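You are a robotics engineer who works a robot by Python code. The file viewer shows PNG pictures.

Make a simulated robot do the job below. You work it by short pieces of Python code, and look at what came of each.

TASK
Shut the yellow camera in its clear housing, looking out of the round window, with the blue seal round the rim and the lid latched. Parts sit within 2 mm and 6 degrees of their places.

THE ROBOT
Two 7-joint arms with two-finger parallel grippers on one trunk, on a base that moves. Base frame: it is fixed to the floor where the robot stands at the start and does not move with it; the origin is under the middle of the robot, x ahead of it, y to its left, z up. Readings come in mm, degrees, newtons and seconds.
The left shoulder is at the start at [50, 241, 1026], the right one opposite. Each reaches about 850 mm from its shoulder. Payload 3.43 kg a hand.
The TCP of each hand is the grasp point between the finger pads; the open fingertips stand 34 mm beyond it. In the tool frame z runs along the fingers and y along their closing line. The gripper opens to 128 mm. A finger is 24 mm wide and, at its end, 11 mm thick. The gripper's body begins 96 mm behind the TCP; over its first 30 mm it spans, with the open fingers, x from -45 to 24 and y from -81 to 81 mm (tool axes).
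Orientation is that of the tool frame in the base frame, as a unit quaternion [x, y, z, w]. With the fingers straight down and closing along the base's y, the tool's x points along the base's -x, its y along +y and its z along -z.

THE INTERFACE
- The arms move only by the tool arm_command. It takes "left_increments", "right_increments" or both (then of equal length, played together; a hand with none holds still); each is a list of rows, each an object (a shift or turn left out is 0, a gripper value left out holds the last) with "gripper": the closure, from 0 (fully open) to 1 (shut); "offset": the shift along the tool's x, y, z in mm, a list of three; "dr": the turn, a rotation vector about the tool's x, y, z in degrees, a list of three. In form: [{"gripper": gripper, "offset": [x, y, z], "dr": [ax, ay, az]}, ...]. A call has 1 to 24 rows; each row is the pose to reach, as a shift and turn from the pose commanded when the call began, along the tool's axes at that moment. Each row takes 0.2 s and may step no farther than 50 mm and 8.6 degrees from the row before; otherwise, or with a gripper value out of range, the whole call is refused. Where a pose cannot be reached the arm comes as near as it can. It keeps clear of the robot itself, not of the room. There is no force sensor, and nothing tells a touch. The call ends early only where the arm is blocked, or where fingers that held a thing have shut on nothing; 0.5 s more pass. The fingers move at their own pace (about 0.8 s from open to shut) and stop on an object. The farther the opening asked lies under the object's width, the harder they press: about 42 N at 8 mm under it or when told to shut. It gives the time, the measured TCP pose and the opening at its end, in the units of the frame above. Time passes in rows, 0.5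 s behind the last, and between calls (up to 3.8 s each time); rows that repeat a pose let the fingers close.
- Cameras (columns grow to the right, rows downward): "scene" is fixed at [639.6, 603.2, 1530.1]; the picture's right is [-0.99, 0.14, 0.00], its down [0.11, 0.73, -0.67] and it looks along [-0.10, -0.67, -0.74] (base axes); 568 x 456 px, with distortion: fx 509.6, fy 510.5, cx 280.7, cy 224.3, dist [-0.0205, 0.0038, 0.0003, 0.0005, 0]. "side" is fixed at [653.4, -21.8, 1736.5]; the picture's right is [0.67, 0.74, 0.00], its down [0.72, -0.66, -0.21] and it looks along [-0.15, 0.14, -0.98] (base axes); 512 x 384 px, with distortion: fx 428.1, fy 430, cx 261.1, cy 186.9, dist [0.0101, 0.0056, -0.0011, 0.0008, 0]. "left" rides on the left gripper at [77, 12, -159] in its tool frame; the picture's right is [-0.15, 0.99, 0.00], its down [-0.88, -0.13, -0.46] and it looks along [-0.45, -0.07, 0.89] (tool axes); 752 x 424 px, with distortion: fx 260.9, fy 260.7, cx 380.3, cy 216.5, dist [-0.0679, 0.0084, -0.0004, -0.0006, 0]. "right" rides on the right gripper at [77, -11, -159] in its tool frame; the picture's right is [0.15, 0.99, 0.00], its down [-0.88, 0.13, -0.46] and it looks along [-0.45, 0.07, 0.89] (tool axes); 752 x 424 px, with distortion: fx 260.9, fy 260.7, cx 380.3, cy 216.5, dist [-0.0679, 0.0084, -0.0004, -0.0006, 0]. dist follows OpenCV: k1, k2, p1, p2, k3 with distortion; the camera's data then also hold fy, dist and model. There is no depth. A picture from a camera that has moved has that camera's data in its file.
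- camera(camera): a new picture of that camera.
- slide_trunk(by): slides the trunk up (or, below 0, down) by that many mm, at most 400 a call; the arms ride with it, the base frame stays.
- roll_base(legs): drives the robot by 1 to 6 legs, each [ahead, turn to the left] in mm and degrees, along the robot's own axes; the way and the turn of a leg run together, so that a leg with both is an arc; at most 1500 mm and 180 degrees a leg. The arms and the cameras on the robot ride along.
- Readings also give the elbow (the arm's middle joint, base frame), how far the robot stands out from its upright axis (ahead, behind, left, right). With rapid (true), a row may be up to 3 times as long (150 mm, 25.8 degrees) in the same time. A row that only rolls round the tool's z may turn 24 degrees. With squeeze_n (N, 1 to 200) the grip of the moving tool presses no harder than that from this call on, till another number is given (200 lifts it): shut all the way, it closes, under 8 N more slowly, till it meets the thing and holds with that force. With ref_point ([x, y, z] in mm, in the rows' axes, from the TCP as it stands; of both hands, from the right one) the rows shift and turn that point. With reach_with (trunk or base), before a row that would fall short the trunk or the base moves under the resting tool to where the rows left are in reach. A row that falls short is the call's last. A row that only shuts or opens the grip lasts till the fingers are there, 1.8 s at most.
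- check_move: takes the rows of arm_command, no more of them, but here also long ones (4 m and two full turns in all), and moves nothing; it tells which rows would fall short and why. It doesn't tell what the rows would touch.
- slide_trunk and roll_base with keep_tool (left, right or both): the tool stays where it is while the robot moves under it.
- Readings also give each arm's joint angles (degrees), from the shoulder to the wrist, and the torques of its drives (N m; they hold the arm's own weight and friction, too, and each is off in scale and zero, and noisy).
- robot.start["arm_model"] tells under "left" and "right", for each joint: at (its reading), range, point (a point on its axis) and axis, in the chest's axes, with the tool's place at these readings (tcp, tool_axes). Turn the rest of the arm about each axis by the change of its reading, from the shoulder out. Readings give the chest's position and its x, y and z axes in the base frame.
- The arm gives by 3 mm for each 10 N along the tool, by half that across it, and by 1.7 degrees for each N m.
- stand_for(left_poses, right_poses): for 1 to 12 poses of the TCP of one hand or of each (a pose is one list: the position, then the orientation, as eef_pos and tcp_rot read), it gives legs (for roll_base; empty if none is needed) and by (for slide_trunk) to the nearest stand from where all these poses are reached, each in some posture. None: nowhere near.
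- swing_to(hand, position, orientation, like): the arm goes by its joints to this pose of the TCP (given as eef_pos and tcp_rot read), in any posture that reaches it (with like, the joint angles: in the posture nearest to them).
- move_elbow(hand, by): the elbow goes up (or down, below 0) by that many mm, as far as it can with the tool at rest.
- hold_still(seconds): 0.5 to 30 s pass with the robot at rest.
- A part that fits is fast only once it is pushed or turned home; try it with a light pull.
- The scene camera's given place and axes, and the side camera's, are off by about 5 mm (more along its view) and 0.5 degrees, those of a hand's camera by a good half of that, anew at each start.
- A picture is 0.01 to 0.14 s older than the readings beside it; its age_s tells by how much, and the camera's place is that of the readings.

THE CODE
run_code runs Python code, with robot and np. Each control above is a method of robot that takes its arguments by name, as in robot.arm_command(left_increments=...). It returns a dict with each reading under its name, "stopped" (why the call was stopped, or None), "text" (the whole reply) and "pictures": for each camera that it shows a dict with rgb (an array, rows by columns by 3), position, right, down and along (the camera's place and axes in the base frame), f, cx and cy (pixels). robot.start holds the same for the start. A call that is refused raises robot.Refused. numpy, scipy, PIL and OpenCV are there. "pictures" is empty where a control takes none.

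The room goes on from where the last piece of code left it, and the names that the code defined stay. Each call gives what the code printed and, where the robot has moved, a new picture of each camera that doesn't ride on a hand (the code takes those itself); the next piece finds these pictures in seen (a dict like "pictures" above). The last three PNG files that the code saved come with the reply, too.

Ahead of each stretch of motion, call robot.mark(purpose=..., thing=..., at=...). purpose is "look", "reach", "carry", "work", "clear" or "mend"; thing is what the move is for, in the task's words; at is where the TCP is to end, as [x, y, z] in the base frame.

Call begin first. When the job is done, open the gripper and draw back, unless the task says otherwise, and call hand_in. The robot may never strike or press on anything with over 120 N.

Request:
begin()

```text
The code runs in /workdir/runs/start0.
time: 0.0
left_eef_pos: [324.9, 182.6, 1119.8]
left_tcp_rot: [-0.001, 1.0, 0.0, 0.0]
left_grip_width: 128.0
left_joint angles: [138.9, 40.0, -88.3, 97.4, 134.7, -115.2, 68.6]
left_joint torques: [10.96, -2.13, 6.13, -4.89, 0.0, -0.01, -0.06]
left_elbow: [213.9, 425.0, 1213.9]
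right_eef_pos: [417.7, -140.8, 1111.2]
right_tcp_rot: [0.0, 1.0, 0.0, 0.0]
right_grip_width: 128.0
right_joint angles: [129.9, 26.6, -88.0, 78.1, -56.7, 115.2, -120.2]
right_joint torques: [11.93, -1.97, 5.19, -2.87, 0.03, 0.21, 0.24]
right_elbow: [270.5, -361.7, 1210.3]
trunk travel left (down, up): [-197.0, 204.0]
robot x, y, heading: [0.5, 1.9, -0.0]
stands out: [464.0, 280.0, 487.0, 425.0]
chest position: [-0.6, 0.1, 1025.2]
chest axes: [[1.0, 0.0, 0.0], [0.0, 1.0, 0.0], [0.0, 0.0, 1.0]]
at 0 s; pictures: scene, side
```

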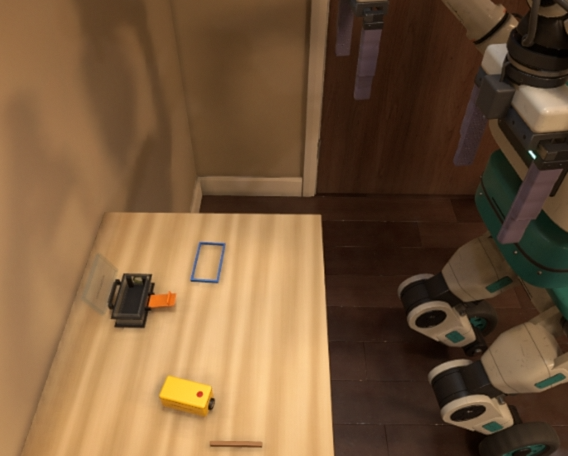

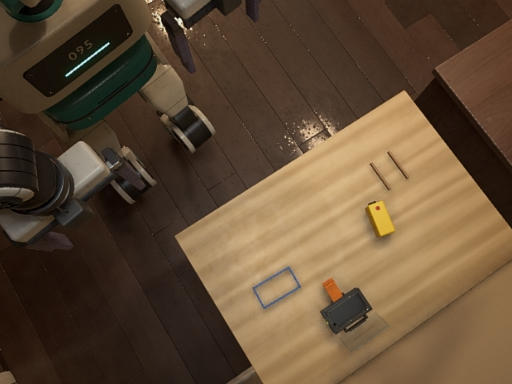

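```python
import cv2, json
from PIL import Image
print(robot.start.keys())
print(robot.start['arm_model'])
P = robot.start['pictures']
for k,v in P.items():
    print(k, {a:(b if a!='rgb' else b.shape) for a,b in v.items()})
def crop(p, box, s, name):
    im = Image.fromarray(p['rgb'] if isinstance(p,dict) else p).crop(box)
    im = im.resize((im.width*s, im.height*s), Image.BICUBIC); im.save(name)
crop(P['scene'],(60,220,280,456),5,'a.png')
crop(P['side'],(230,140,430,370),5,'b.png')
```

```text
dict_keys(['stopped', 'text', 'time', 'left_eef_pos', 'left_tcp_rot', 'left_grip_width', 'left_joint angles', 'left_joint torques', 'left_elbow', 'right_eef_pos', 'right_tcp_rot', 'right_grip_width', 'right_joint angles', 'right_joint torques', 'right_elbow', 'trunk travel left (down, up)', 'robot x, y, heading', 'stands out', 'chest position', 'chest axes', 'pictures', 'arm_model'])
{'left': {'at': [138.88, 39.99, -88.26, 97.36, 134.75, -115.17, 68.56], 'range': [[-66.0, 170.0], [-23.0, 147.0], [-147.0, 147.0], [2.0, 144.0], [-164.0, 164.0], [-115.0, 115.0], [-172.0, 172.0]], 'point': [[50.0, 176.8, 0.0], [50.0, 241.2, 0.0], [96.9, 300.9, 53.7], [214.2, 425.1, 189.0], [257.0, 355.0, 242.6], [324.7, 183.3, 329.5], [324.7, 183.3, 274.5]], 'axis': [[0.0, -1.0, 0.0], [-0.7534, 0.0, 0.6576], [-0.5038, -0.6427, -0.5772], [0.7658, -0.0232, -0.6426], [-0.3318, 0.8418, -0.4259], [-0.9303, -0.3667, 0.0], [-0.0002, 0.0006, 1.0]], 'slides': [False, False, False, False, False, False, False], 'tcp': [324.8, 183.2, 93.5], 'tool_axes': [[-1.0, -0.0012, -0.0002], [-0.0012, 1.0, -0.0006], [0.0002, -0.0006, -1.0]]}, 'right': {'at': [129.92, 26.56, -88.01, 78.06, -56.68, 115.16, -120.17], 'range': [[-66.0, 170.0], [-23.0, 147.0], [-147.0, 147.0], [2.0, 144.0], [-164.0, 164.0], [-115.0, 115.0], [-172.0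, 172.0]], 'point': [[50.0, -176.7, 0.0], [50.0, -241.1, 0.0], [113.8, -282.7, 53.4], [269.1, -361.9, 184.2], [324.9, -299.2, 235.0], [417.8, -139.7, 321.7], [417.8, -139.7, 266.7]], 'axis': [[0.0, -1.0, 0.0], [0.6418, 0.0, -0.7669], [0.686, -0.4471, 0.574], [-0.6533, -0.031, 0.7565], [0.4554, 0.7821, 0.4253], [-0.8643, 0.503, 0.0004], [-0.0002, 0.0004, -1.0]], 'slides': [False, False, False, False, False, False, False], 'tcp': [417.7, -139.6, 85.7], 'tool_axes': [[-1.0, 0.0005, 0.0002], [0.0005, 1.0, 0.0004], [-0.0002, 0.0004, -1.0]]}}
scene {'position': array([ 639.6,  603.2, 1530.1]), 'right': array([-0.9898,  0.1424,  0.    ]), 'down': array([ 0.1054,  0.7325, -0.6726]), 'along': array([-0.0958, -0.6657, -0.74  ]), 'f': 509.6, 'cx': 280.7, 'cy': 224.3, 'fy': 510.5, 'dist': array([-0.0205,  0.0038,  0.0003,  0.0005,  0.    ]), 'model': 'radial', 'age_s': 0.032, 'rgb': (456, 568, 3)}
right {'position': array([ 341.3, -151.3, 1271.4]), 'right': array([-1.448e-01,  9.895e-01,  3.000e-04]), 'down': array([0.8809, 0.1287, 0.4554]), 'along': array([ 0.4505,  0.0662, -0.8903]), 'f': 260.9, 'cx': 380.3, 'cy': 216.5, 'fy': 260.7, 'dist': array([-0.0679,  0.0084, -0.0004, -0.0006,  0.    ]), 'model': 'radial', 'age_s': 0.018, 'rgb': (424, 752, 3)}
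left {'position': array([ 247.2,  194.6, 1279.1]), 'right': array([ 1.453e-01,  9.894e-01, -3.000e-04]), 'down': array([ 0.8796, -0.129 ,  0.4578]), 'along': array([ 0.4529, -0.0667, -0.8891]), 'f': 260.9, 'cx': 380.3, 'cy': 216.5, 'fy': 260.7, 'dist': array([-0.0679,  0.0084, -0.0004, -0.0006,  0.    ]), 'model': 'radial', 'age_s': 0.022, 'rgb': (424, 752, 3)}
side {'position': array([ 653.4,  -21.8, 1736.5]), 'right': array([0.6717, 0.7408, 0.    ]), 'down': array([ 0.7246, -0.657 , -0.208 ]), 'along': array([-0.1541,  0.1397, -0.9781]), 'f': 428.1, 'cx': 261.1, 'cy': 186.9, 'fy': 430.0, 'dist': array([ 0.0101,  0.0056, -0.0011,  0.0008,  0.    ]), 'model': 'radial', 'age_s': 0.025, 'rgb': (384, 512, 3)}
at 0 s; pictures: a.png, b.png
```

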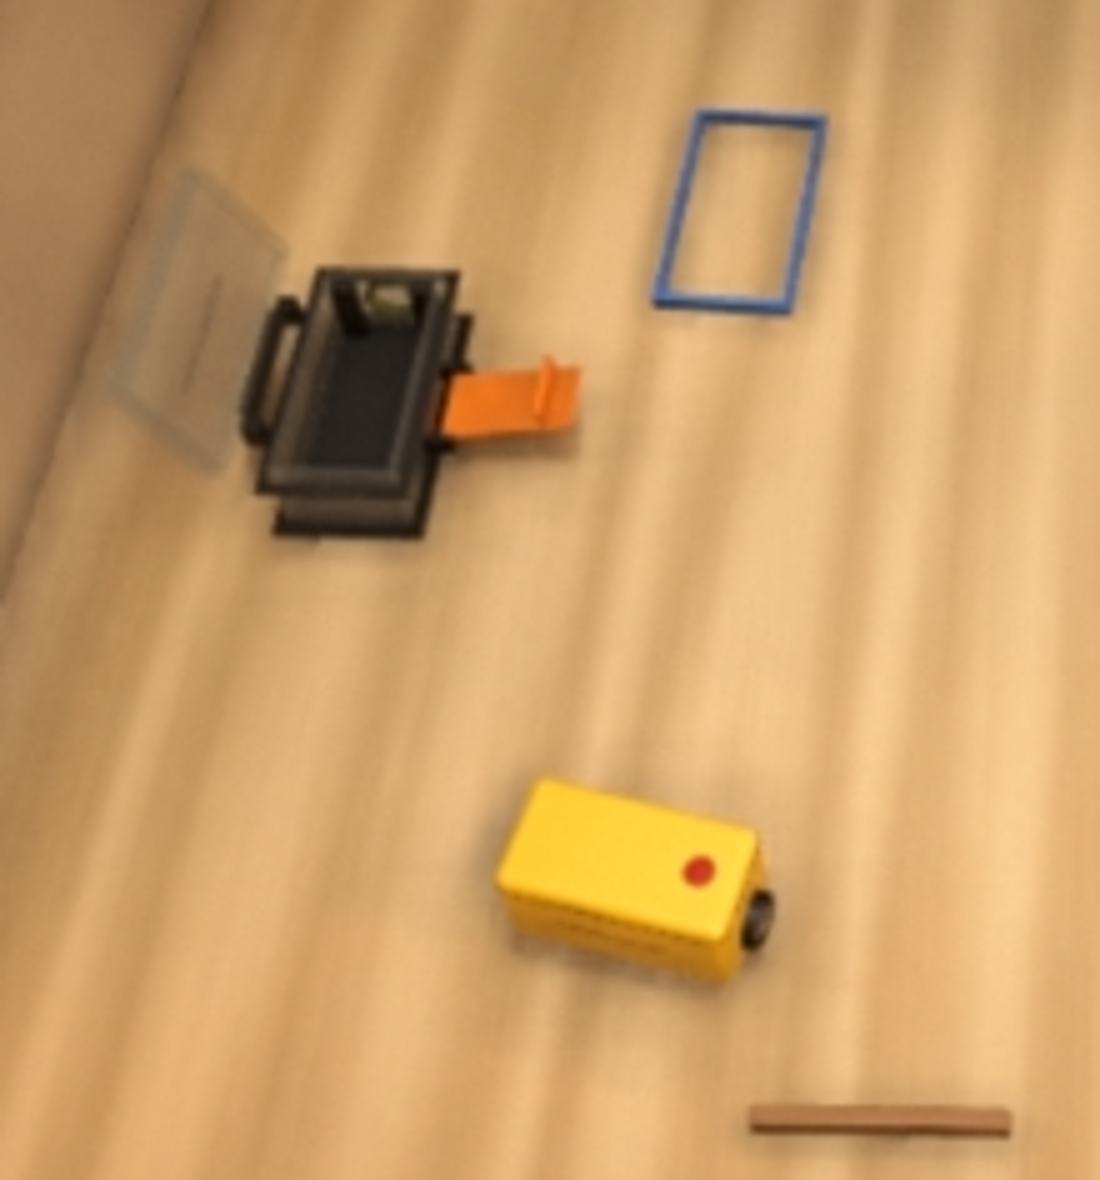

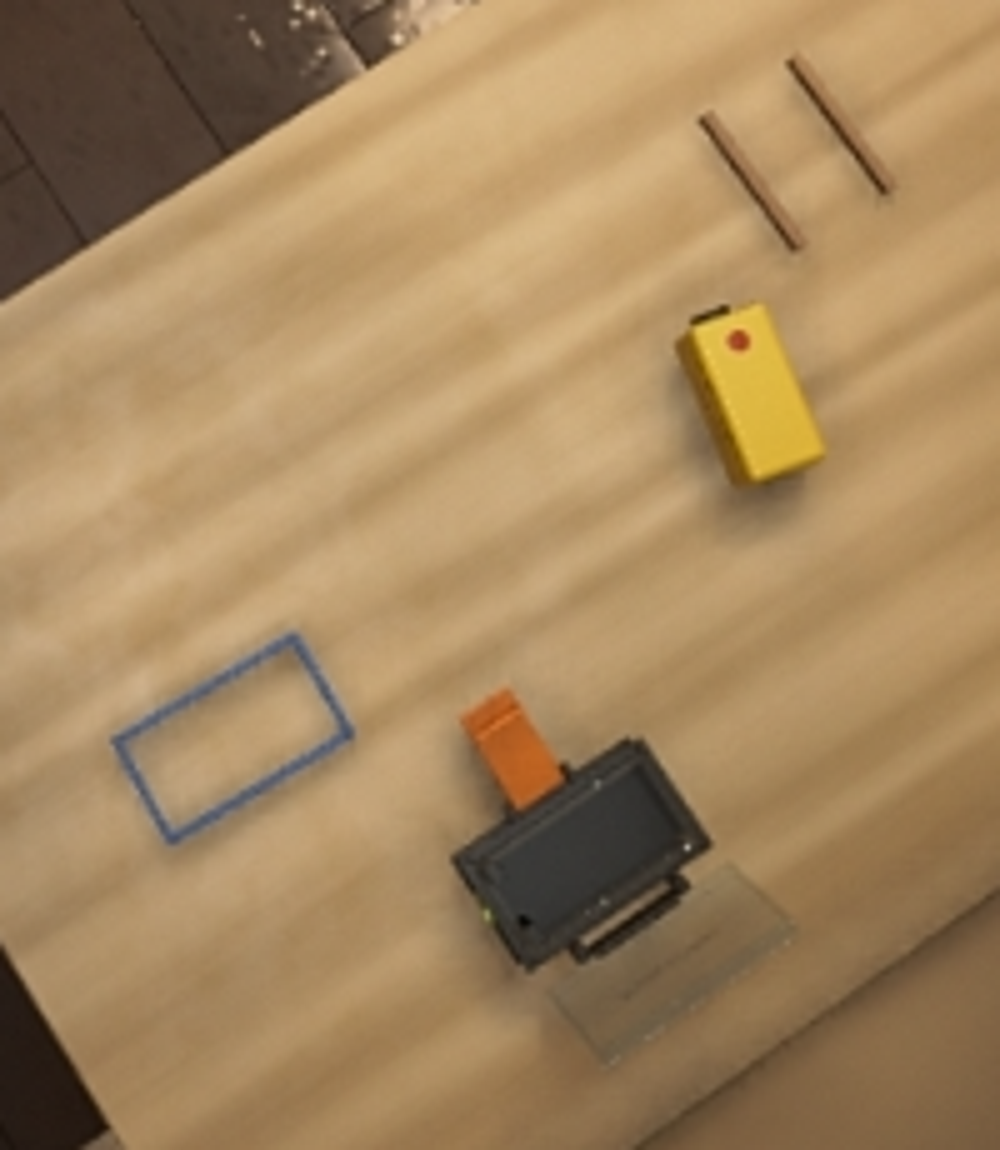

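```python
from scipy.spatial.transform import Rotation as Rot
def Kof(p): return np.array([[p['f'],0,p['cx']],[0,p['fy'],p['cy']],[0,0,1.]])
def Rof(p):
    R=np.array([p['right'],p['down'],p['along']],float)
    u,s,vt=np.linalg.svd(R); return u@vt
def ray(p,uv):
    x=cv2.undistortPointsIter(np.array([[uv]],float),Kof(p),np.array(p['dist'],float),None,None,(3,50,1e-9))[0,0]
    d=Rof(p).T@np.array([x[0],x[1],1]); return np.array(p['position'],float), d/np.linalg.norm(d)
def proj(p,X):
    X=np.atleast_2d(np.array(X,float)); Xc=(X-p['position'])@Rof(p).T
    return cv2.projectPoints(Xc,np.zeros(3),np.zeros(3),Kof(p),np.array(p['dist'],float))[0][:,0]
def onz(p,uv,z):
    o,d=ray(p,uv); return o+d*(z-o[2])/d[2]
def tri(*obs):
    A=np.zeros((3,3));b=np.zeros(3);rs=[]
    for p,uv in obs:
        o,d=ray(p,uv);M=np.eye(3)-np.outer(d,d);A+=M;b+=M@o;rs.append((o,M))
    X=np.linalg.solve(A,b); return X.round(1),[round(float(np.linalg.norm(M@(X-o))),1) for o,M in rs]
def un(box,s): return lambda x,y:(box[0]+(x+.5)/s-.5, box[1]+(y+.5)/s-.5)
a=un((60,220),5); b=un((230,140),5)
S,D=P['scene'],P['side']
np.set_printoptions(suppress=True,precision=2,linewidth=150)
for n,u,v in [('seal1',a(827,116),b(112,741)),('seal2',a(697,111),b(172,845)),('seal3',a(654,302),b(355,736)),('seal4',a(792,309),b(296,631)),
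 ('red',a(699,871),b(738,341)),('camA',a(757,830),b(692,327)),('camB',a(722,938),b(762,303)),('camC',a(497,882),b(826,456)),('camD',a(543,779),b(754,483)),
 ('h1',a(461,270),b(451,859)),('h2',a(318,267),b(527,972)),('h3',a(255,490),b(712,846)),('h4',a(410,494),b(637,737)),
 ('latch1',a(580,367),b(461,718)),('latch2',a(577,428),b(508,688)),('lid1',a(188,168),b(608,1064)),('lid2',a(110,385),b(796,932)),
 ('table',(321,214),(175,236))]:
    print(n,tri((S,u),(D,v)))
print(onz(D,(404,91),750),onz(D,(175,236),750),onz(D,(262,383),750),onz(D,(511,262),750),onz(D,(340,383),750))
Image.fromarray(P['left']['rgb']).save('a.png');Image.fromarray(P['right']['rgb']).save('b.png')
```

```text
seal1 (array([655.4, -50.4, 767.1]), [0.4, 0.4])
seal2 (array([705.8, -60.4, 766.9]), [0.5, 0.5])
seal3 (array([725.2,  30.5, 767.6]), [0.1, 0.1])
seal4 (array([674.8,  42. , 769.2]), [0.2, 0.2])
red (array([712.9, 268.8, 805.3]), [0.1, 0.1])
camA (array([695.1, 258.3, 805.1]), [0.3, 0.3])
camB (array([707.8, 289.3, 803.4]), [0.4, 0.4])
camC (array([773.7, 262.2, 801.6]), [0.7, 0.7])
camD (array([760.6, 230.8, 800.9]), [1.0, 1.0])
h1 (array([789.4,  24.7, 791.9]), [1.7, 1.7])
h2 (array([841.9,  16.7, 792.8]), [0.2, 0.2])
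h3 (array([857.2, 110. , 794.9]), [0.4, 0.4])
h4 (array([805. , 118.3, 794.1]), [0.3, 0.3])
latch1 (array([749.5,  68.7, 785.7]), [0.2, 0.2])
latch2 (array([752.6,  92.8, 783.7]), [1.4, 1.4])
lid1 (array([874.4,  13.8, 851.3]), [1.2, 1.2])
lid2 (array([889.2, 103.1, 853.4]), [0.6, 0.6])
table (array([ 453.1, -103.8,  762.7]), [0.4, 0.4])
[556.41 541.6  750.  ] [ 450.13 -104.88  750.  ] [ 816.5  -167.29  750.  ] [1005.52  421.04  750.  ] [928.6  -43.29 750.  ]
at 0 s; pictures: a.png, b.png
```

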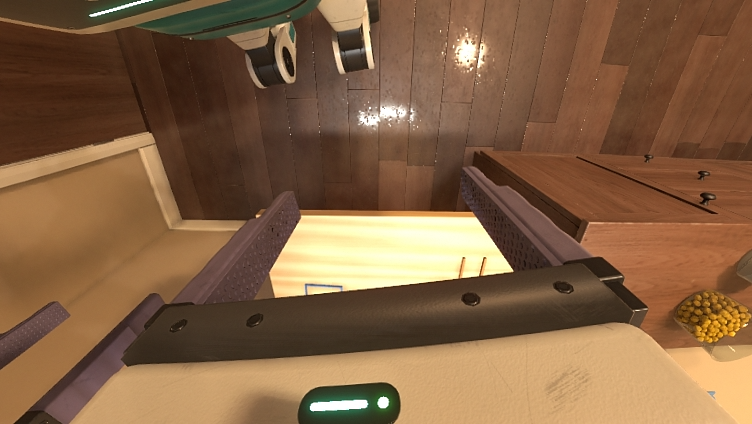

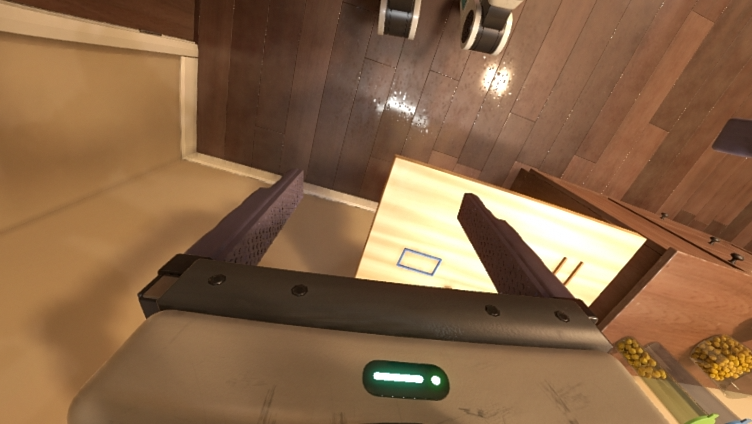

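```python
crop(P['left'],(200,0,560,300),3,'a.png')
crop(D,(0,0,280,260),4,'b.png')
crop(S,(300,130,568,456),3,'c.png')
def qdown(yaw):  # yaw of hand about base z, 0 = standard
    return (Rot.from_euler('z',yaw,degrees=True)*Rot.from_quat([0,1,0,0]))
def pose(p,R): return list(map(float,p))+list(map(float,R.as_quat()))
print(robot.stand_for(left_poses=[pose([734,260,825],qdown(-22.7)),pose([823,67,830],qdown(80.8))],right_poses=[pose([690,-10,798],qdown(-12)),pose([823,67,830],qdown(-9))])['text'])
```

```text
legs: [[0.0, 14.0], [309.2, 0.0], [0.0, -14.0]]
by: 0.0
at 0 s; pictures: scene, side, a.png, b.png, c.png
```

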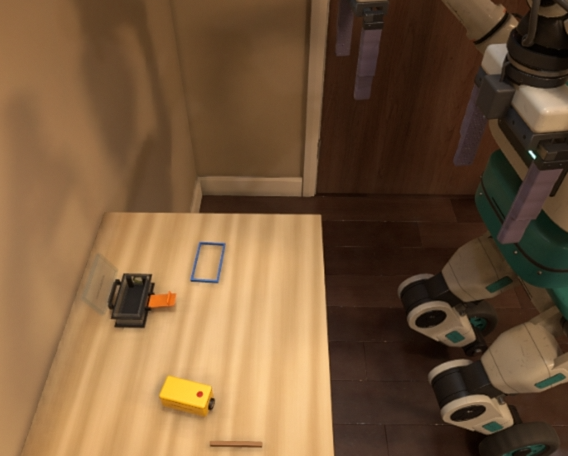

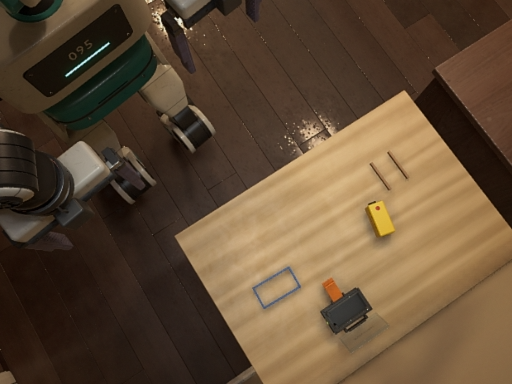

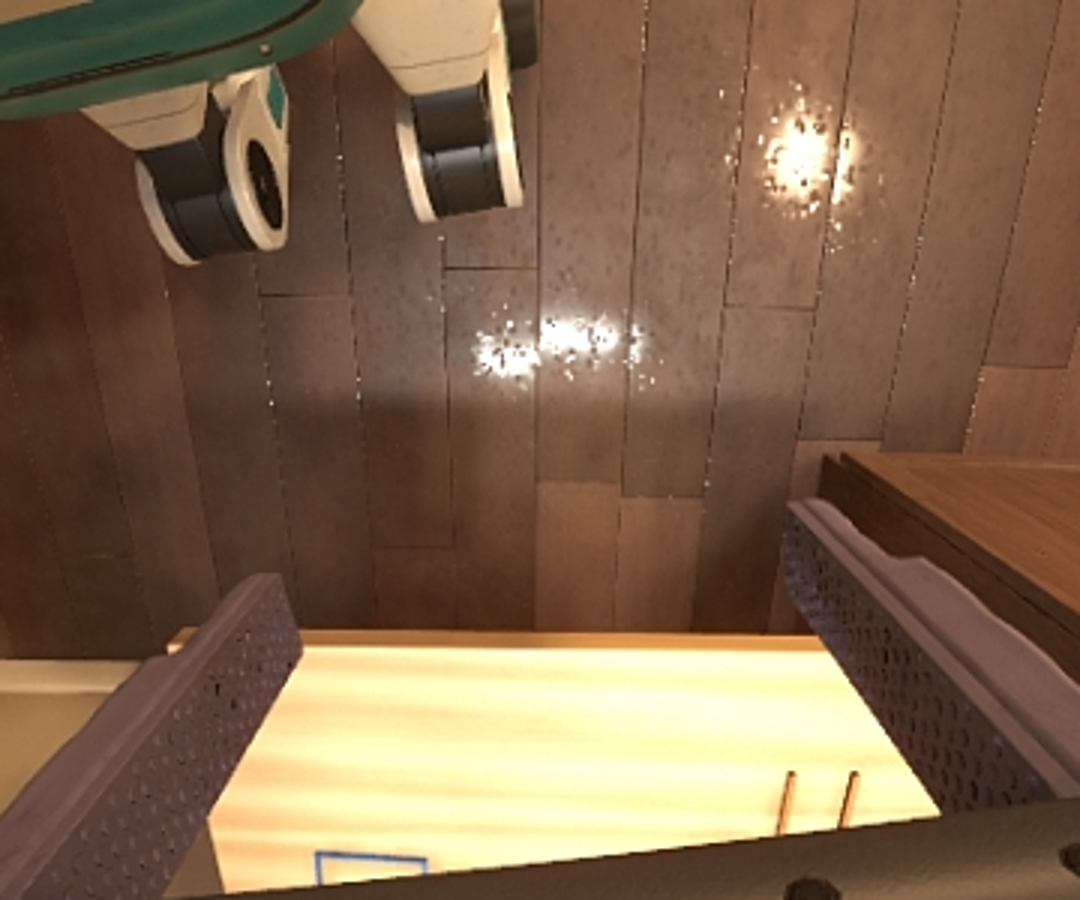

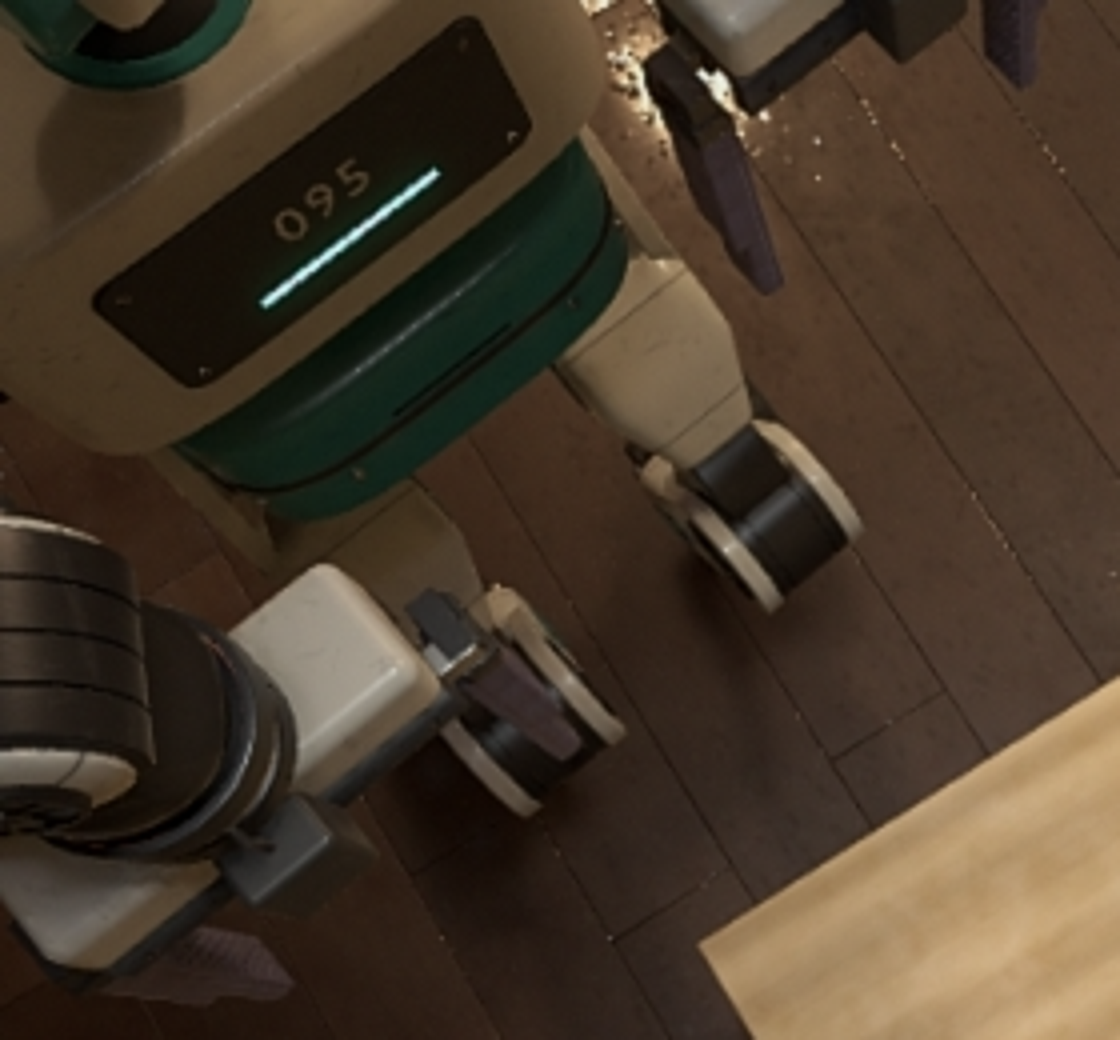

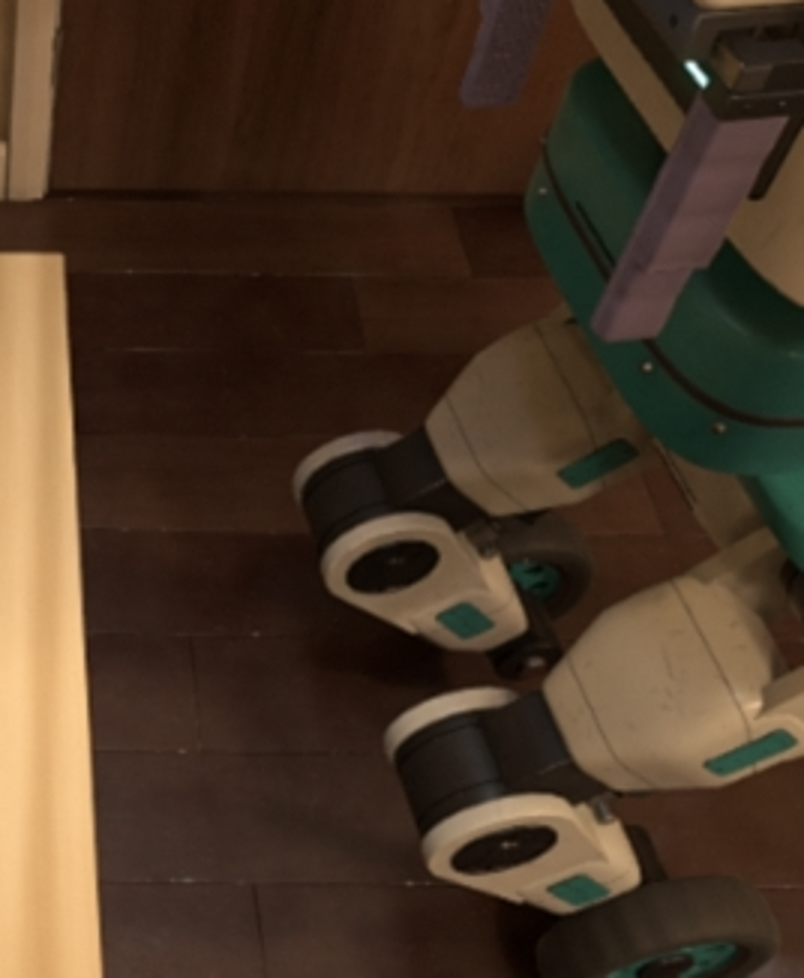

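```python
L0=P['left']
a=un((200,0),3); b=un((0,0),4); c=un((300,130),3)
print('knee L',tri((L0,a(470,213)),(D,b(815,570)),(S,c(405,790))))
print('knee R',tri((L0,a(222,256)),(D,b(572,775)),(S,c(310,520))))
print('screw L',tri((L0,a(265,50)),(D,b(572,301)),(S,c(647,367))))
print('screw R',tri((D,b(358,473)),(S,c(543,190))))
print('table under edge', onz(L0,a(550,648),763), [onz(L0,a(550,632),z) for z in (740,730,720)])
AM=robot.start['arm_model']
def fk(h,q,full=False):
    m=AM[h];R=np.eye(3);t=np.zeros(3);pts=[]
    for i in range(7):
        p=np.array(m['point'][i]);ax=np.array(m['axis'][i]);ax=ax/np.linalg.norm(ax)
        pts.append(R@p+t)
        Ri=Rot.from_rotvec(ax*np.radians(q[i]-m['at'][i])).as_matrix()
        t=R@(p-Ri@p)+t;R=R@Ri
    T=R@np.array(m['tcp'])+t; A=R@np.array(m['tool_axes']).T
    return (T,A,np.array(pts)) if full else (T,A)
from scipy.optimize import least_squares
def ik(h,p,R,base=(0,0,0),cz=1025,q0=None):
    Rb=Rot.from_euler('z',base[2],degrees=True)
    pc=Rb.inv().apply(np.array(p,float)-[base[0],base[1],cz]);Rc=(Rb.inv()*R).as_matrix()
    rg=np.array(AM[h]['range']);mid=rg.mean(1);hw=(rg[:,1]-rg[:,0])/2
    q0=np.clip(AM[h]['at'] if q0 is None else q0,rg[:,0]+1,rg[:,1]-1)
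    def f(q):
        T,A=fk(h,q); return np.r_[T-pc,Rot.from_matrix(A@Rc.T).as_rotvec()*300,0.5*((q-mid)/hw)**4]
    r=least_squares(f,q0,bounds=(rg[:,0],rg[:,1]))
    return r.x.round(0),round(float(np.linalg.norm(r.fun[:6])),1),(Rb.apply(fk(h,r.x,True)[2][3])+[base[0],base[1],cz]).round(0)
for base in [(290,0,0),(290,40,0),(290,70,0),(290,70,-9)]:
  for cz in (1025,1125,1200):
    print(base,cz)
    for h,p,y in [('left',[734,260,825],-22.7),('left',[823,67,830],80.8),('left',[734,260,825],157.3),('left',[823,67,830],-99.2),('right',[690,-10,798],-12),('right',[823,67,830],-9),('right',[690,-10,798],78),('right',[823,67,830],81)]:
        print('  ',h,p,y,*ik(h,p,qdown(y),base,cz))
```

```text
5.] 0.0 [ 642. -170. 1101.]
   right [690, -10, 798] 78 [  93.   12. -110.   99.  -90.   70. -172.] 2.1 [ 647. -290. 1136.]
   right [823, 67, 830] 81 [  96.   -2. -111.   78.  -90.   68. -172.] 85.3 [ 648. -214. 1151.]
(290, 0, 0) 1200
   left [734, 260, 825] -22.7 [ 71.  52. -91. 101.  75. -77.  28.] 0.0 [ 535.  474. 1133.]
   left [823, 67, 830] 80.8 [ 75.  14. -91.  67.  78. -80. 135.] 0.0 [ 635.  295. 1121.]
   left [734, 260, 825] 157.3 [ 105.   36. -147.   83.  129.  -48.  172.] 75.9 [ 592.  415. 1252.]
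   left [823, 67, 830] -99.2 [ 77.  14. -94.  67.  81. -79. -44.] 0.0 [ 638.  295. 1129.]
   right [690, -10, 798] -12 [  75.   13. -102.   92. -106.   75.  -85.] 0.0 [ 634. -294. 1116.]
   right [823, 67, 830] -9 [  76.  -12.  -94.   39.  -98.   79. -118.] 0.0 [ 629. -155. 1127.]
   right [690, -10, 798] 78 [  92.    6. -123.   93.  -90.   57. -172.] 1.3 [ 650. -259. 1198.]
   right [823, 67, 830] 81 [  93.   -5. -121.   74.  -90.   57. -172.] 83.0 [ 647. -195. 1204.]
(290, 40, 0) 1025
   left [734, 260, 825] -22.7 [ 105.   48. -102.  107.   99.  -86.   34.] 0.0 [ 554.  500. 1077.]
   left [823, 67, 830] 80.8 [ 102.    8. -102.   67.  105.  -85.  138.] 0.0 [ 644.  308. 1085.]
   left [734, 260, 825] 157.3 [ 130.   32. -147.   88.  140.  -67.  172.] 89.8 [ 559.  434. 1184.]
   left [823, 67, 830] -99.2 [ 101.    9. -100.   67.  103.  -87.  -42.] 0.0 [ 645.  309. 1079.]
   right [690, -10, 798] -12 [ 103.   22. -103.  106.  -81.   79.  -86.] 0.0 [ 628. -300. 1086.]
   right [823, 67, 830] -9 [ 101.   -1. -101.   58.  -75.   87. -114.] 0.0 [ 645. -175. 1078.]
   right [690, -10, 798] 78 [  91.   23.  -89.  108.  -90.   91. -172.] 10.2 [ 633. -303. 1028.]
   right [823, 67, 830] 81 [  99.    7.  -96.   86.  -90.   84. -172.] 92.3 [ 647. -219. 1071.]
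(290, 40, 0) 1125
   left [734, 260, 825] -22.7 [ 87.  49. -97. 106.  85. -81.  35.] 0.0 [ 560.  500. 1109.]
   left [823, 67, 830] 80.8 [ 87.   9. -97.  67.  91. -82. 139.] 0.0 [ 649.  309. 1108.]
   left [734, 260, 825] 157.3 [ 116.   32. -147.   86.  136.  -55.  172.] 91.0 [ 590.  436. 1226.]
   left [823, 67, 830] -99.2 [ 87.   9. -97.  67.  90. -82. -41.] 0.0 [ 649.  309. 1108.]
   right [690, -10, 798] -12 [  86.   22. -103.  104.  -97.   77.  -85.] 0.0 [ 634. -298. 1102.]
   right [823, 67, 830] -9 [  87.   -1.  -98.   57.  -88.   82. -113.] 0.0 [ 649. -175. 1108.]
   right [690, -10, 798] 78 [  97.   18. -115.  105.  -90.   67. -172.] 6.7 [ 639. -281. 1153.]
   right [823, 67, 830] 81 [  98.    4. -113.   84.  -90.   67. -172.] 84.3 [ 649. -202. 1161.]
(290, 40, 0) 1200
   left [734, 260, 825] -22.7 [ 73.  47. -93. 101.  75. -77.  34.] 0.0 [ 557.  493. 1131.]
   left [823, 67, 830] 80.8 [ 75.   7. -91.  61.  78. -81. 136.] 0.0 [ 639.  299. 1119.]
   left [734, 260, 825] 157.3 [ 104.   30. -147.   81.  134.  -47.  172.] 86.3 [ 609.  427. 1252.]
   left [823, 67, 830] -99.2 [ 76.   7. -94.  61.  81. -79. -43.] 0.0 [ 641.  299. 1126.]
   right [690, -10, 798] -12 [  75.   21. -102.   98. -107.   75.  -87.] 0.0 [ 625. -292. 1117.]
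   right [823, 67, 830] -9 [  77.   -3.  -96.   51.  -96.   78. -116.] 0.0 [ 641. -163. 1131.]
   right [690, -10, 798] 78 [  96.   11. -129.   98.  -90.   52. -172.] 3.4 [ 647. -244. 1218.]
   right [823, 67, 830] 81 [  95.   -1. -124.   80.  -90.   55. -172.] 80.6 [ 650. -180. 1217.]
(290, 70, 0) 1025
   left [734, 260, 825] -22.7 [ 105.   44. -102.  106.  100.  -85.   38.] 0.0 [ 571.  512. 1082.]
   left [823, 67, 830] 80.8 [ 101.    3. -101.   62.  105.  -86.  138.] 0.0 [ 646.  309. 1081.]
   left [734, 260, 825] 157.3 [ 129.   27. -147.   87.  144.  -65.  172.] 96.0 [ 569.  440. 1190.]
   left [823, 67, 830] -99.2 [100.   3. -99.  62. 103. -87. -41.] 0.0 [ 647.  310. 1075.]
   right [690, -10, 798] -12 [ 103.   28. -103.  109.  -81.   80.  -88.] 0.0 [ 618. -298. 1083.]
   right [823, 67, 830] -9 [ 102.    4. -102.   63.  -75.   86. -114.] 0.0 [ 645. -175. 1083.]
   right [690, -10, 798] 78 [  92.   28.  -90.  112.  -90.   91. -172.] 17.2 [ 623. -299. 1033.]
   right [823, 67, 830] 81 [ 100.   11.  -97.   90.  -90.   84. -172.] 94.0 [ 644. -212. 1074.]
(290, 70, 0) 1125
   left [734, 260, 825] -22.7 [ 87.  44. -98. 105.  85. -81.  39.] 0.0 [ 577.  512. 1111.]
   left [823, 67, 830] 80.8 [ 87.   3. -96.  62.  90. -83. 139.] 0.0 [ 650.  310. 1105.]
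   left [734, 260, 825] 157.3 [ 115.   27. -147.   85.  140.  -54.  172.] 97.7 [ 602.  443. 1229.]
   left [823, 67, 830] -99.2 [ 87.   3. -96.  62.  90. -83. -41.] 0.0 [ 650.  310. 1105.]
   right [690, -10, 798] -12 [  86.   27. -102.  107.  -98.   78.  -87.] 0.0 [ 624. -296. 1101.]
   right [823, 67, 830] -9 [  88.    4.  -99.   63.  -87.   81. -113.] 0.0 [ 650. -175. 1112.]
   right [690, -10, 798] 78 [ 101.   22. -120.  109.  -90.   63. -172.] 11.5 [ 631. -270. 1170.]
   right [823, 67, 830] 81 [ 100.    7. -115.   88.  -90.   65. -172.] 84.9 [ 647. -192. 1170.]
(290, 70, 0) 1200
   left [734, 260, 825] -22.7 [ 74.  42. -94. 100.  75. -78.  38.] 0.0 [ 573.  504. 1130.]
   left [823, 67, 830] 80.8 [ 75.   1. -90.  56.  77. -81. 136.] 0.0 [ 639.  299. 1117.]
   left [734, 260, 825] 157.3 [ 104.   26. -147.   80.  138.  -47.  172.] 93.2 [ 620.  435. 1252.]
   left [823, 67, 830] -99.2 [ 76.   1. -93.  56.  80. -80. -43.] 0.0 [ 641.  299. 1124.]
   right [690, -10, 798] -12 [  74.   26. -102.  101. -108.   75.  -89.] 0.0 [ 615. -289. 1118.]
   right [823, 67, 830] -9 [  78.    2.  -97.   57.  -96.   77. -115.] 0.0 [ 644. -164. 1134.]
   right [690, -10, 798] 78 [  99.   13. -134.  102.  -90.   48. -172.] 5.9 [ 643. -228. 1235.]
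   right [823, 67, 830] 81 [  97.    2. -127.   84.  -90.   52. -172.] 80.0 [ 649. -167. 1227.]
(290, 70, -9) 1025
   left [734, 260, 825] -22.7 [ 106.   58. -102.  115.   98.  -88.   42.] 0.0 [ 589.  523. 1069.]
   left [823, 67, 830] 80.8 [ 104.   18. -105.   76.  106.  -84.  146.] 0.0 [ 679.  329. 1094.]
   left [734, 260, 825] 157.3 [ 130.   43. -147.   89.  136.  -70.  172.] 124.5 [ 597.  470. 1164.]
   left [823, 67, 830] -99.2 [ 102.   18. -101.   76.  103.  -86.  -34.] 0.0 [ 681.  331. 1083.]
   right [690, -10, 798] -12 [ 102.   16. -102.  100.  -80.   79.  -95.] 0.0 [ 585. -287. 1086.]
   right [823, 67, 830] -9 [  98.  -11.  -98.   46.  -78.   89. -123.] 0.0 [ 608. -143. 1067.]
   right [690, -10, 798] 78 [  95.   16.  -94.  107.  -90.   87. -172.] 37.9 [ 590. -290. 1048.]
   right [823, 67, 830] 81 [ 102.    0.  -99.   86.  -90.   79. -172.] 116.0 [ 605. -207. 1085.]
(290, 70, -9) 1125
   left [734, 260, 825] -22.7 [ 85.  58. -96. 114.  83. -82.  43.] 0.0 [ 594.  522. 1106.]
   left [823, 67, 830] 80.8 [ 88.  18. -98.  76.  90. -81. 147.] 0.0 [ 686.  331. 1112.]
   left [734, 260, 825] 157.3 [ 116.   44. -147.   89.  133.  -57.  172.] 119.8 [ 623.  470. 1210.]
   left [823, 67, 830] -99.2 [ 88.  18. -98.  76.  90. -81. -33.] 0.0 [ 686.  331. 1111.]
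   right [690, -10, 798] -12 [  86.   15. -102.   98.  -95.   77.  -94.] 0.0 [ 591. -286. 1102.]
   right [823, 67, 830] -9 [  86.  -12.  -96.   45.  -90.   84. -123.] 0.0 [ 609. -142. 1100.]
   right [690, -10, 798] 78 [ 101.   10. -119.  104.  -90.   62. -172.] 30.7 [ 597. -260. 1173.]
   right [823, 67, 830] 81 [ 101.   -4. -117.   84.  -90.   61. -172.] 105.7 [ 608. -186. 1174.]
(290, 70, -9) 1200
   left [734, 260, 825] -22.7 [ 69.  56. -91. 109.  73. -77.  42.] 0.0 [ 592.  515. 1133.]
   left [823, 67, 830] 80.8 [ 73.  17. -88.  71.  76. -82. 145.] 0.0 [ 674.  324. 1113.]
   left [734, 260, 825] 157.3 [ 104.   41. -147.   85.  132.  -47.  172.] 110.8 [ 641.  458. 1243.]
   left [823, 67, 830] -99.2 [ 77.  17. -94.  71.  81. -78. -35.] 0.0 [ 679.  323. 1130.]
   right [690, -10, 798] -12 [  75.   14. -102.   92. -106.   75.  -96.] 0.0 [ 583. -278. 1117.]
   right [823, 67, 830] -9 [  76.  -15.  -94.   37.  -98.   79. -127.] 0.0 [ 599. -124. 1126.]
   right [690, -10, 798] 78 [  99.    2. -132.   97.  -90.   47. -172.] 25.1 [ 607. -222. 1234.]
   right [823, 67, 830] 81 [  97.   -9. -128.   79.  -90.   50. -172.] 100.6 [ 611. -162. 1227.]
at 0 s; pictures: none, as the robot has not moved
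```

```python
print('knee L',tri((L0,a(470,213)),(D,b(815,570)),(S,c(405,790))))
print('knee R',tri((L0,a(222,256)),(D,b(572,775)),(S,c(310,520))))
print('screw L',tri((L0,a(265,50)),(D,b(572,301)),(S,c(647,367))))
print('screw R',tri((D,b(358,473)),(S,c(543,190))))
print('table under edge', onz(L0,a(550,648),763), [onz(L0,a(550,632),z) for z in (740,730,720)])
def snap(cam,n=6):
    ps=[robot.camera(camera=cam)['pictures'][cam] for i in range(n)]
    p=dict(ps[-1]); p['rgb']=np.mean([q['rgb'] for q in ps],0).round().astype(np.uint8); return p
S=snap('scene');D=snap('side')
crop(S,(75,245,185,335),10,'a.png');crop(D,(310,270,400,360),11,'b.png');crop(S,(150,365,225,425),12,'c.png')
```

```text
knee L (array([193.5, 132.1, 346.9]), [7.3, 5.7, 4.8])
knee R (array([ 192.4, -133.1,  350.4]), [14.1, 6.2, 9.9])
screw L (array([130.9,  80.2, 813.9]), [7.6, 5.3, 5.5])
screw R (array([128. , -73.5, 809.3]), [3.6, 3.6])
table under edge [508.92 162.09 763.  ] [array([506.96, 162.58, 740.  ]), array([511.78, 161.99, 730.  ]), array([516.59, 161.39, 720.  ])]
at 0 s; pictures: a.png, b.png, c.png
```

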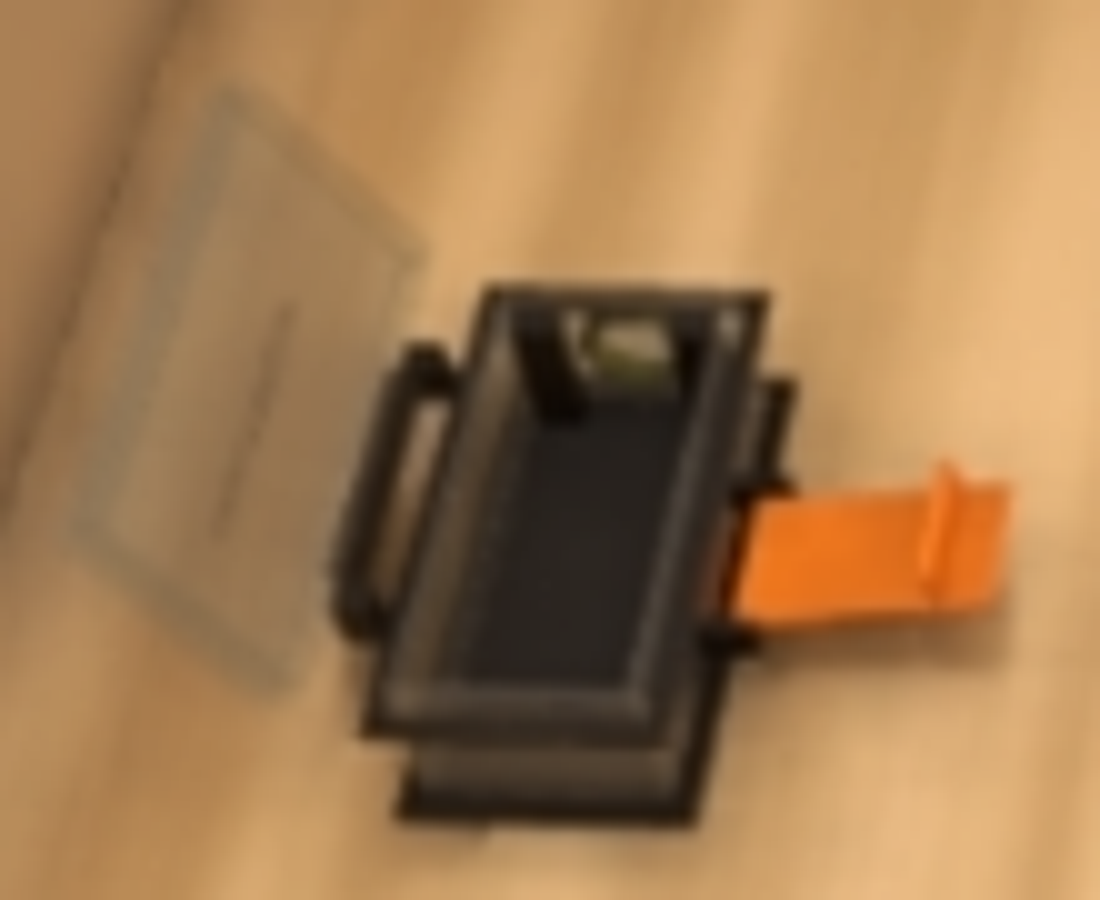

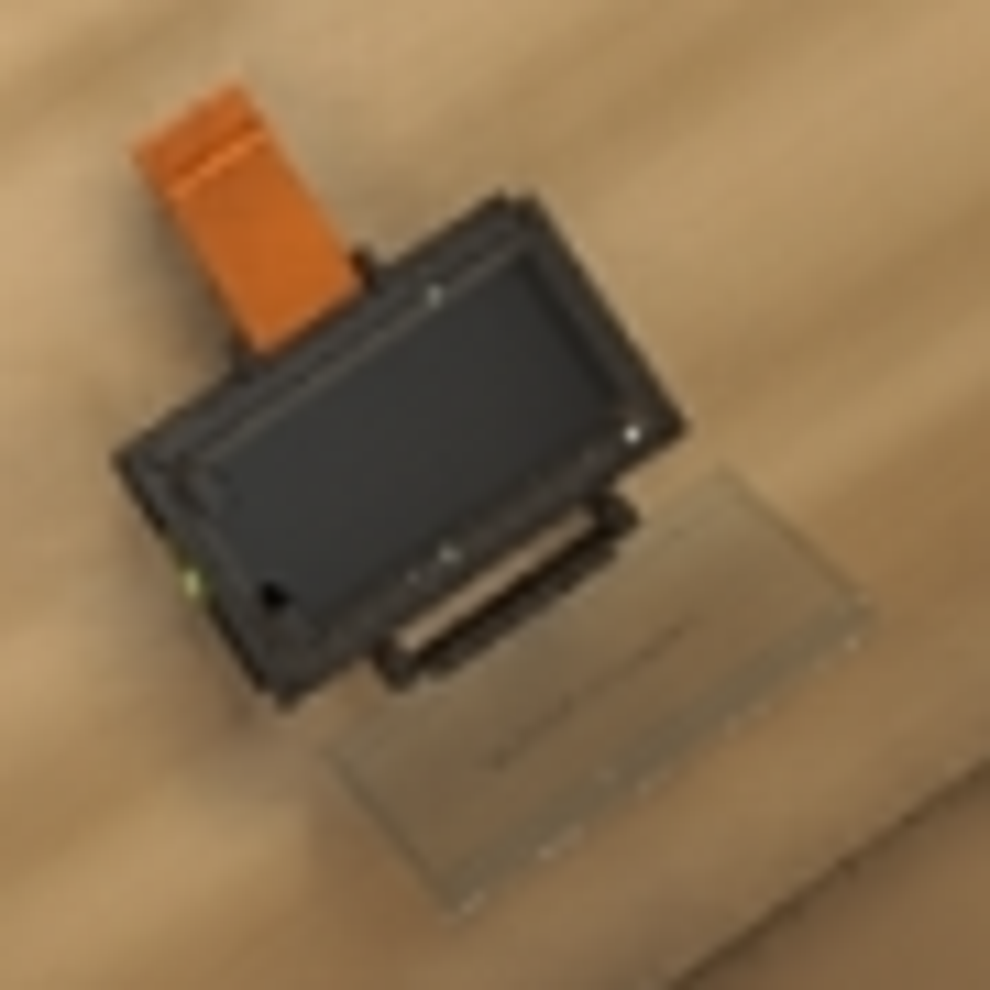

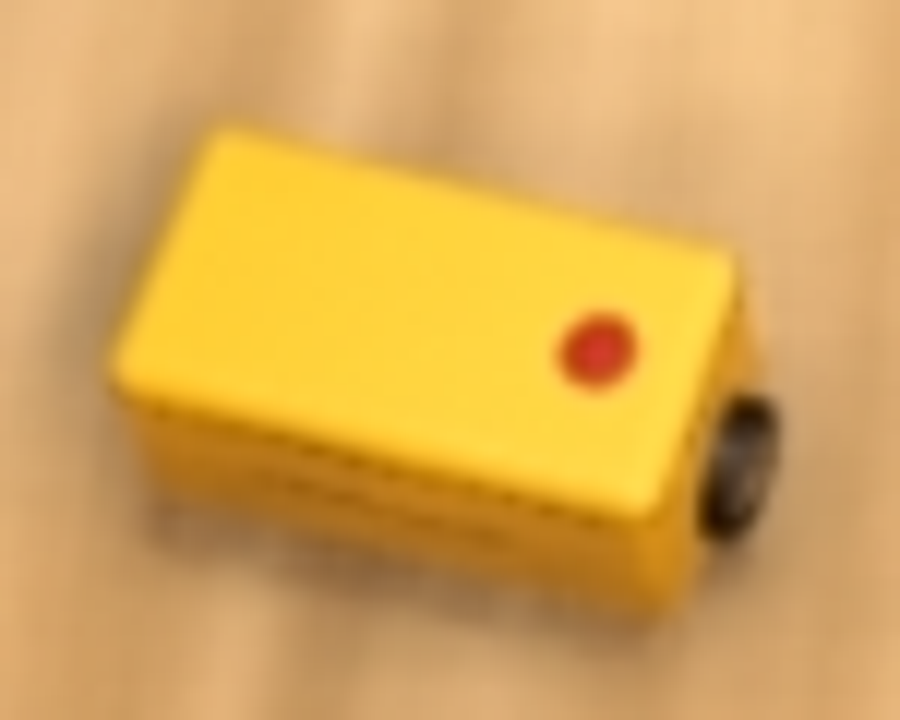

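```python
base=(285,12,5)
for h,p,y in [('left',[734,260,825],-22.7),('left',[833,67,830],80.8),('left',[833,67,920],80.8),('right',[690,-10,798],-12),('right',[833,67,830],-9),('right',[833,67,920],-9)]:
    print('  ',h,p,y,*ik(h,p,qdown(y),base,1025))
robot.mark(purpose='reach',thing='yellow camera',at=[734,260,828])
r=robot.roll_base(legs=[[285,5]])
print(r['text'])
last=r
Lp=snap('left');Rp=snap('right')
Image.fromarray(Lp['rgb']).save('a.png');Image.fromarray(Rp['rgb']).save('b.png')
```

```text
left [734, 260, 825] -22.7 [ 104.   44. -102.  100.  100.  -86.   27.] 0.0 [ 526.  477. 1079.]
   left [833, 67, 830] 80.8 [ 100.    3. -100.   57.  103.  -88.  129.] 0.0 [ 620.  279. 1074.]
   left [833, 67, 920] 80.8 [ 110.    0. -101.   51.  112.  -94.  125.] 0.0 [ 607.  263. 1127.]
   right [690, -10, 798] -12 [ 103.   23. -103.  107.  -81.   80.  -82.] 0.0 [ 650. -304. 1085.]
   right [833, 67, 830] -9 [ 100.    0. -101.   55.  -75.   87. -113.] 0.0 [ 659. -178. 1076.]
   right [833, 67, 920] -9 [ 111.   -3. -103.   48.  -65.   94. -117.] 0.0 [ 642. -164. 1129.]
time: 2.2
left_eef_pos: [594.4, 222.5, 1118.5]
left_tcp_rot: [-0.044, 0.999, 0.0, 0.0]
left_grip_width: 128.0
left_joint angles: [138.9, 40.0, -88.3, 97.4, 134.8, -115.2, 68.6]
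left_joint torques: [11.05, -1.69, 6.49, -5.04, -0.01, 0.0, -0.07]
left_elbow: [463.9, 455.9, 1215.5]
right_eef_pos: [715.2, -89.8, 1111.4]
right_tcp_rot: [-0.043, 0.999, 0.0, 0.001]
right_grip_width: 128.0
right_joint angles: [129.9, 26.6, -88.0, 78.1, -56.7, 115.2, -120.2]
right_joint torques: [12.35, -1.76, 4.99, -2.91, 0.0, 0.21, 0.21]
right_elbow: [587.0, -325.2, 1208.5]
trunk travel left (down, up): [-197.0, 204.0]
robot x, y, heading: [286.8, 10.8, 5.0]
stands out: [464.0, 280.0, 487.0, 425.0]
chest position: [286.7, 12.6, 1025.8]
chest axes: [[0.9961, 0.0879, -0.0002], [-0.0879, 0.9961, 0.0], [0.0002, 0.0, 1.0]]
at 2 s; pictures: scene, side, a.png, b.png
```

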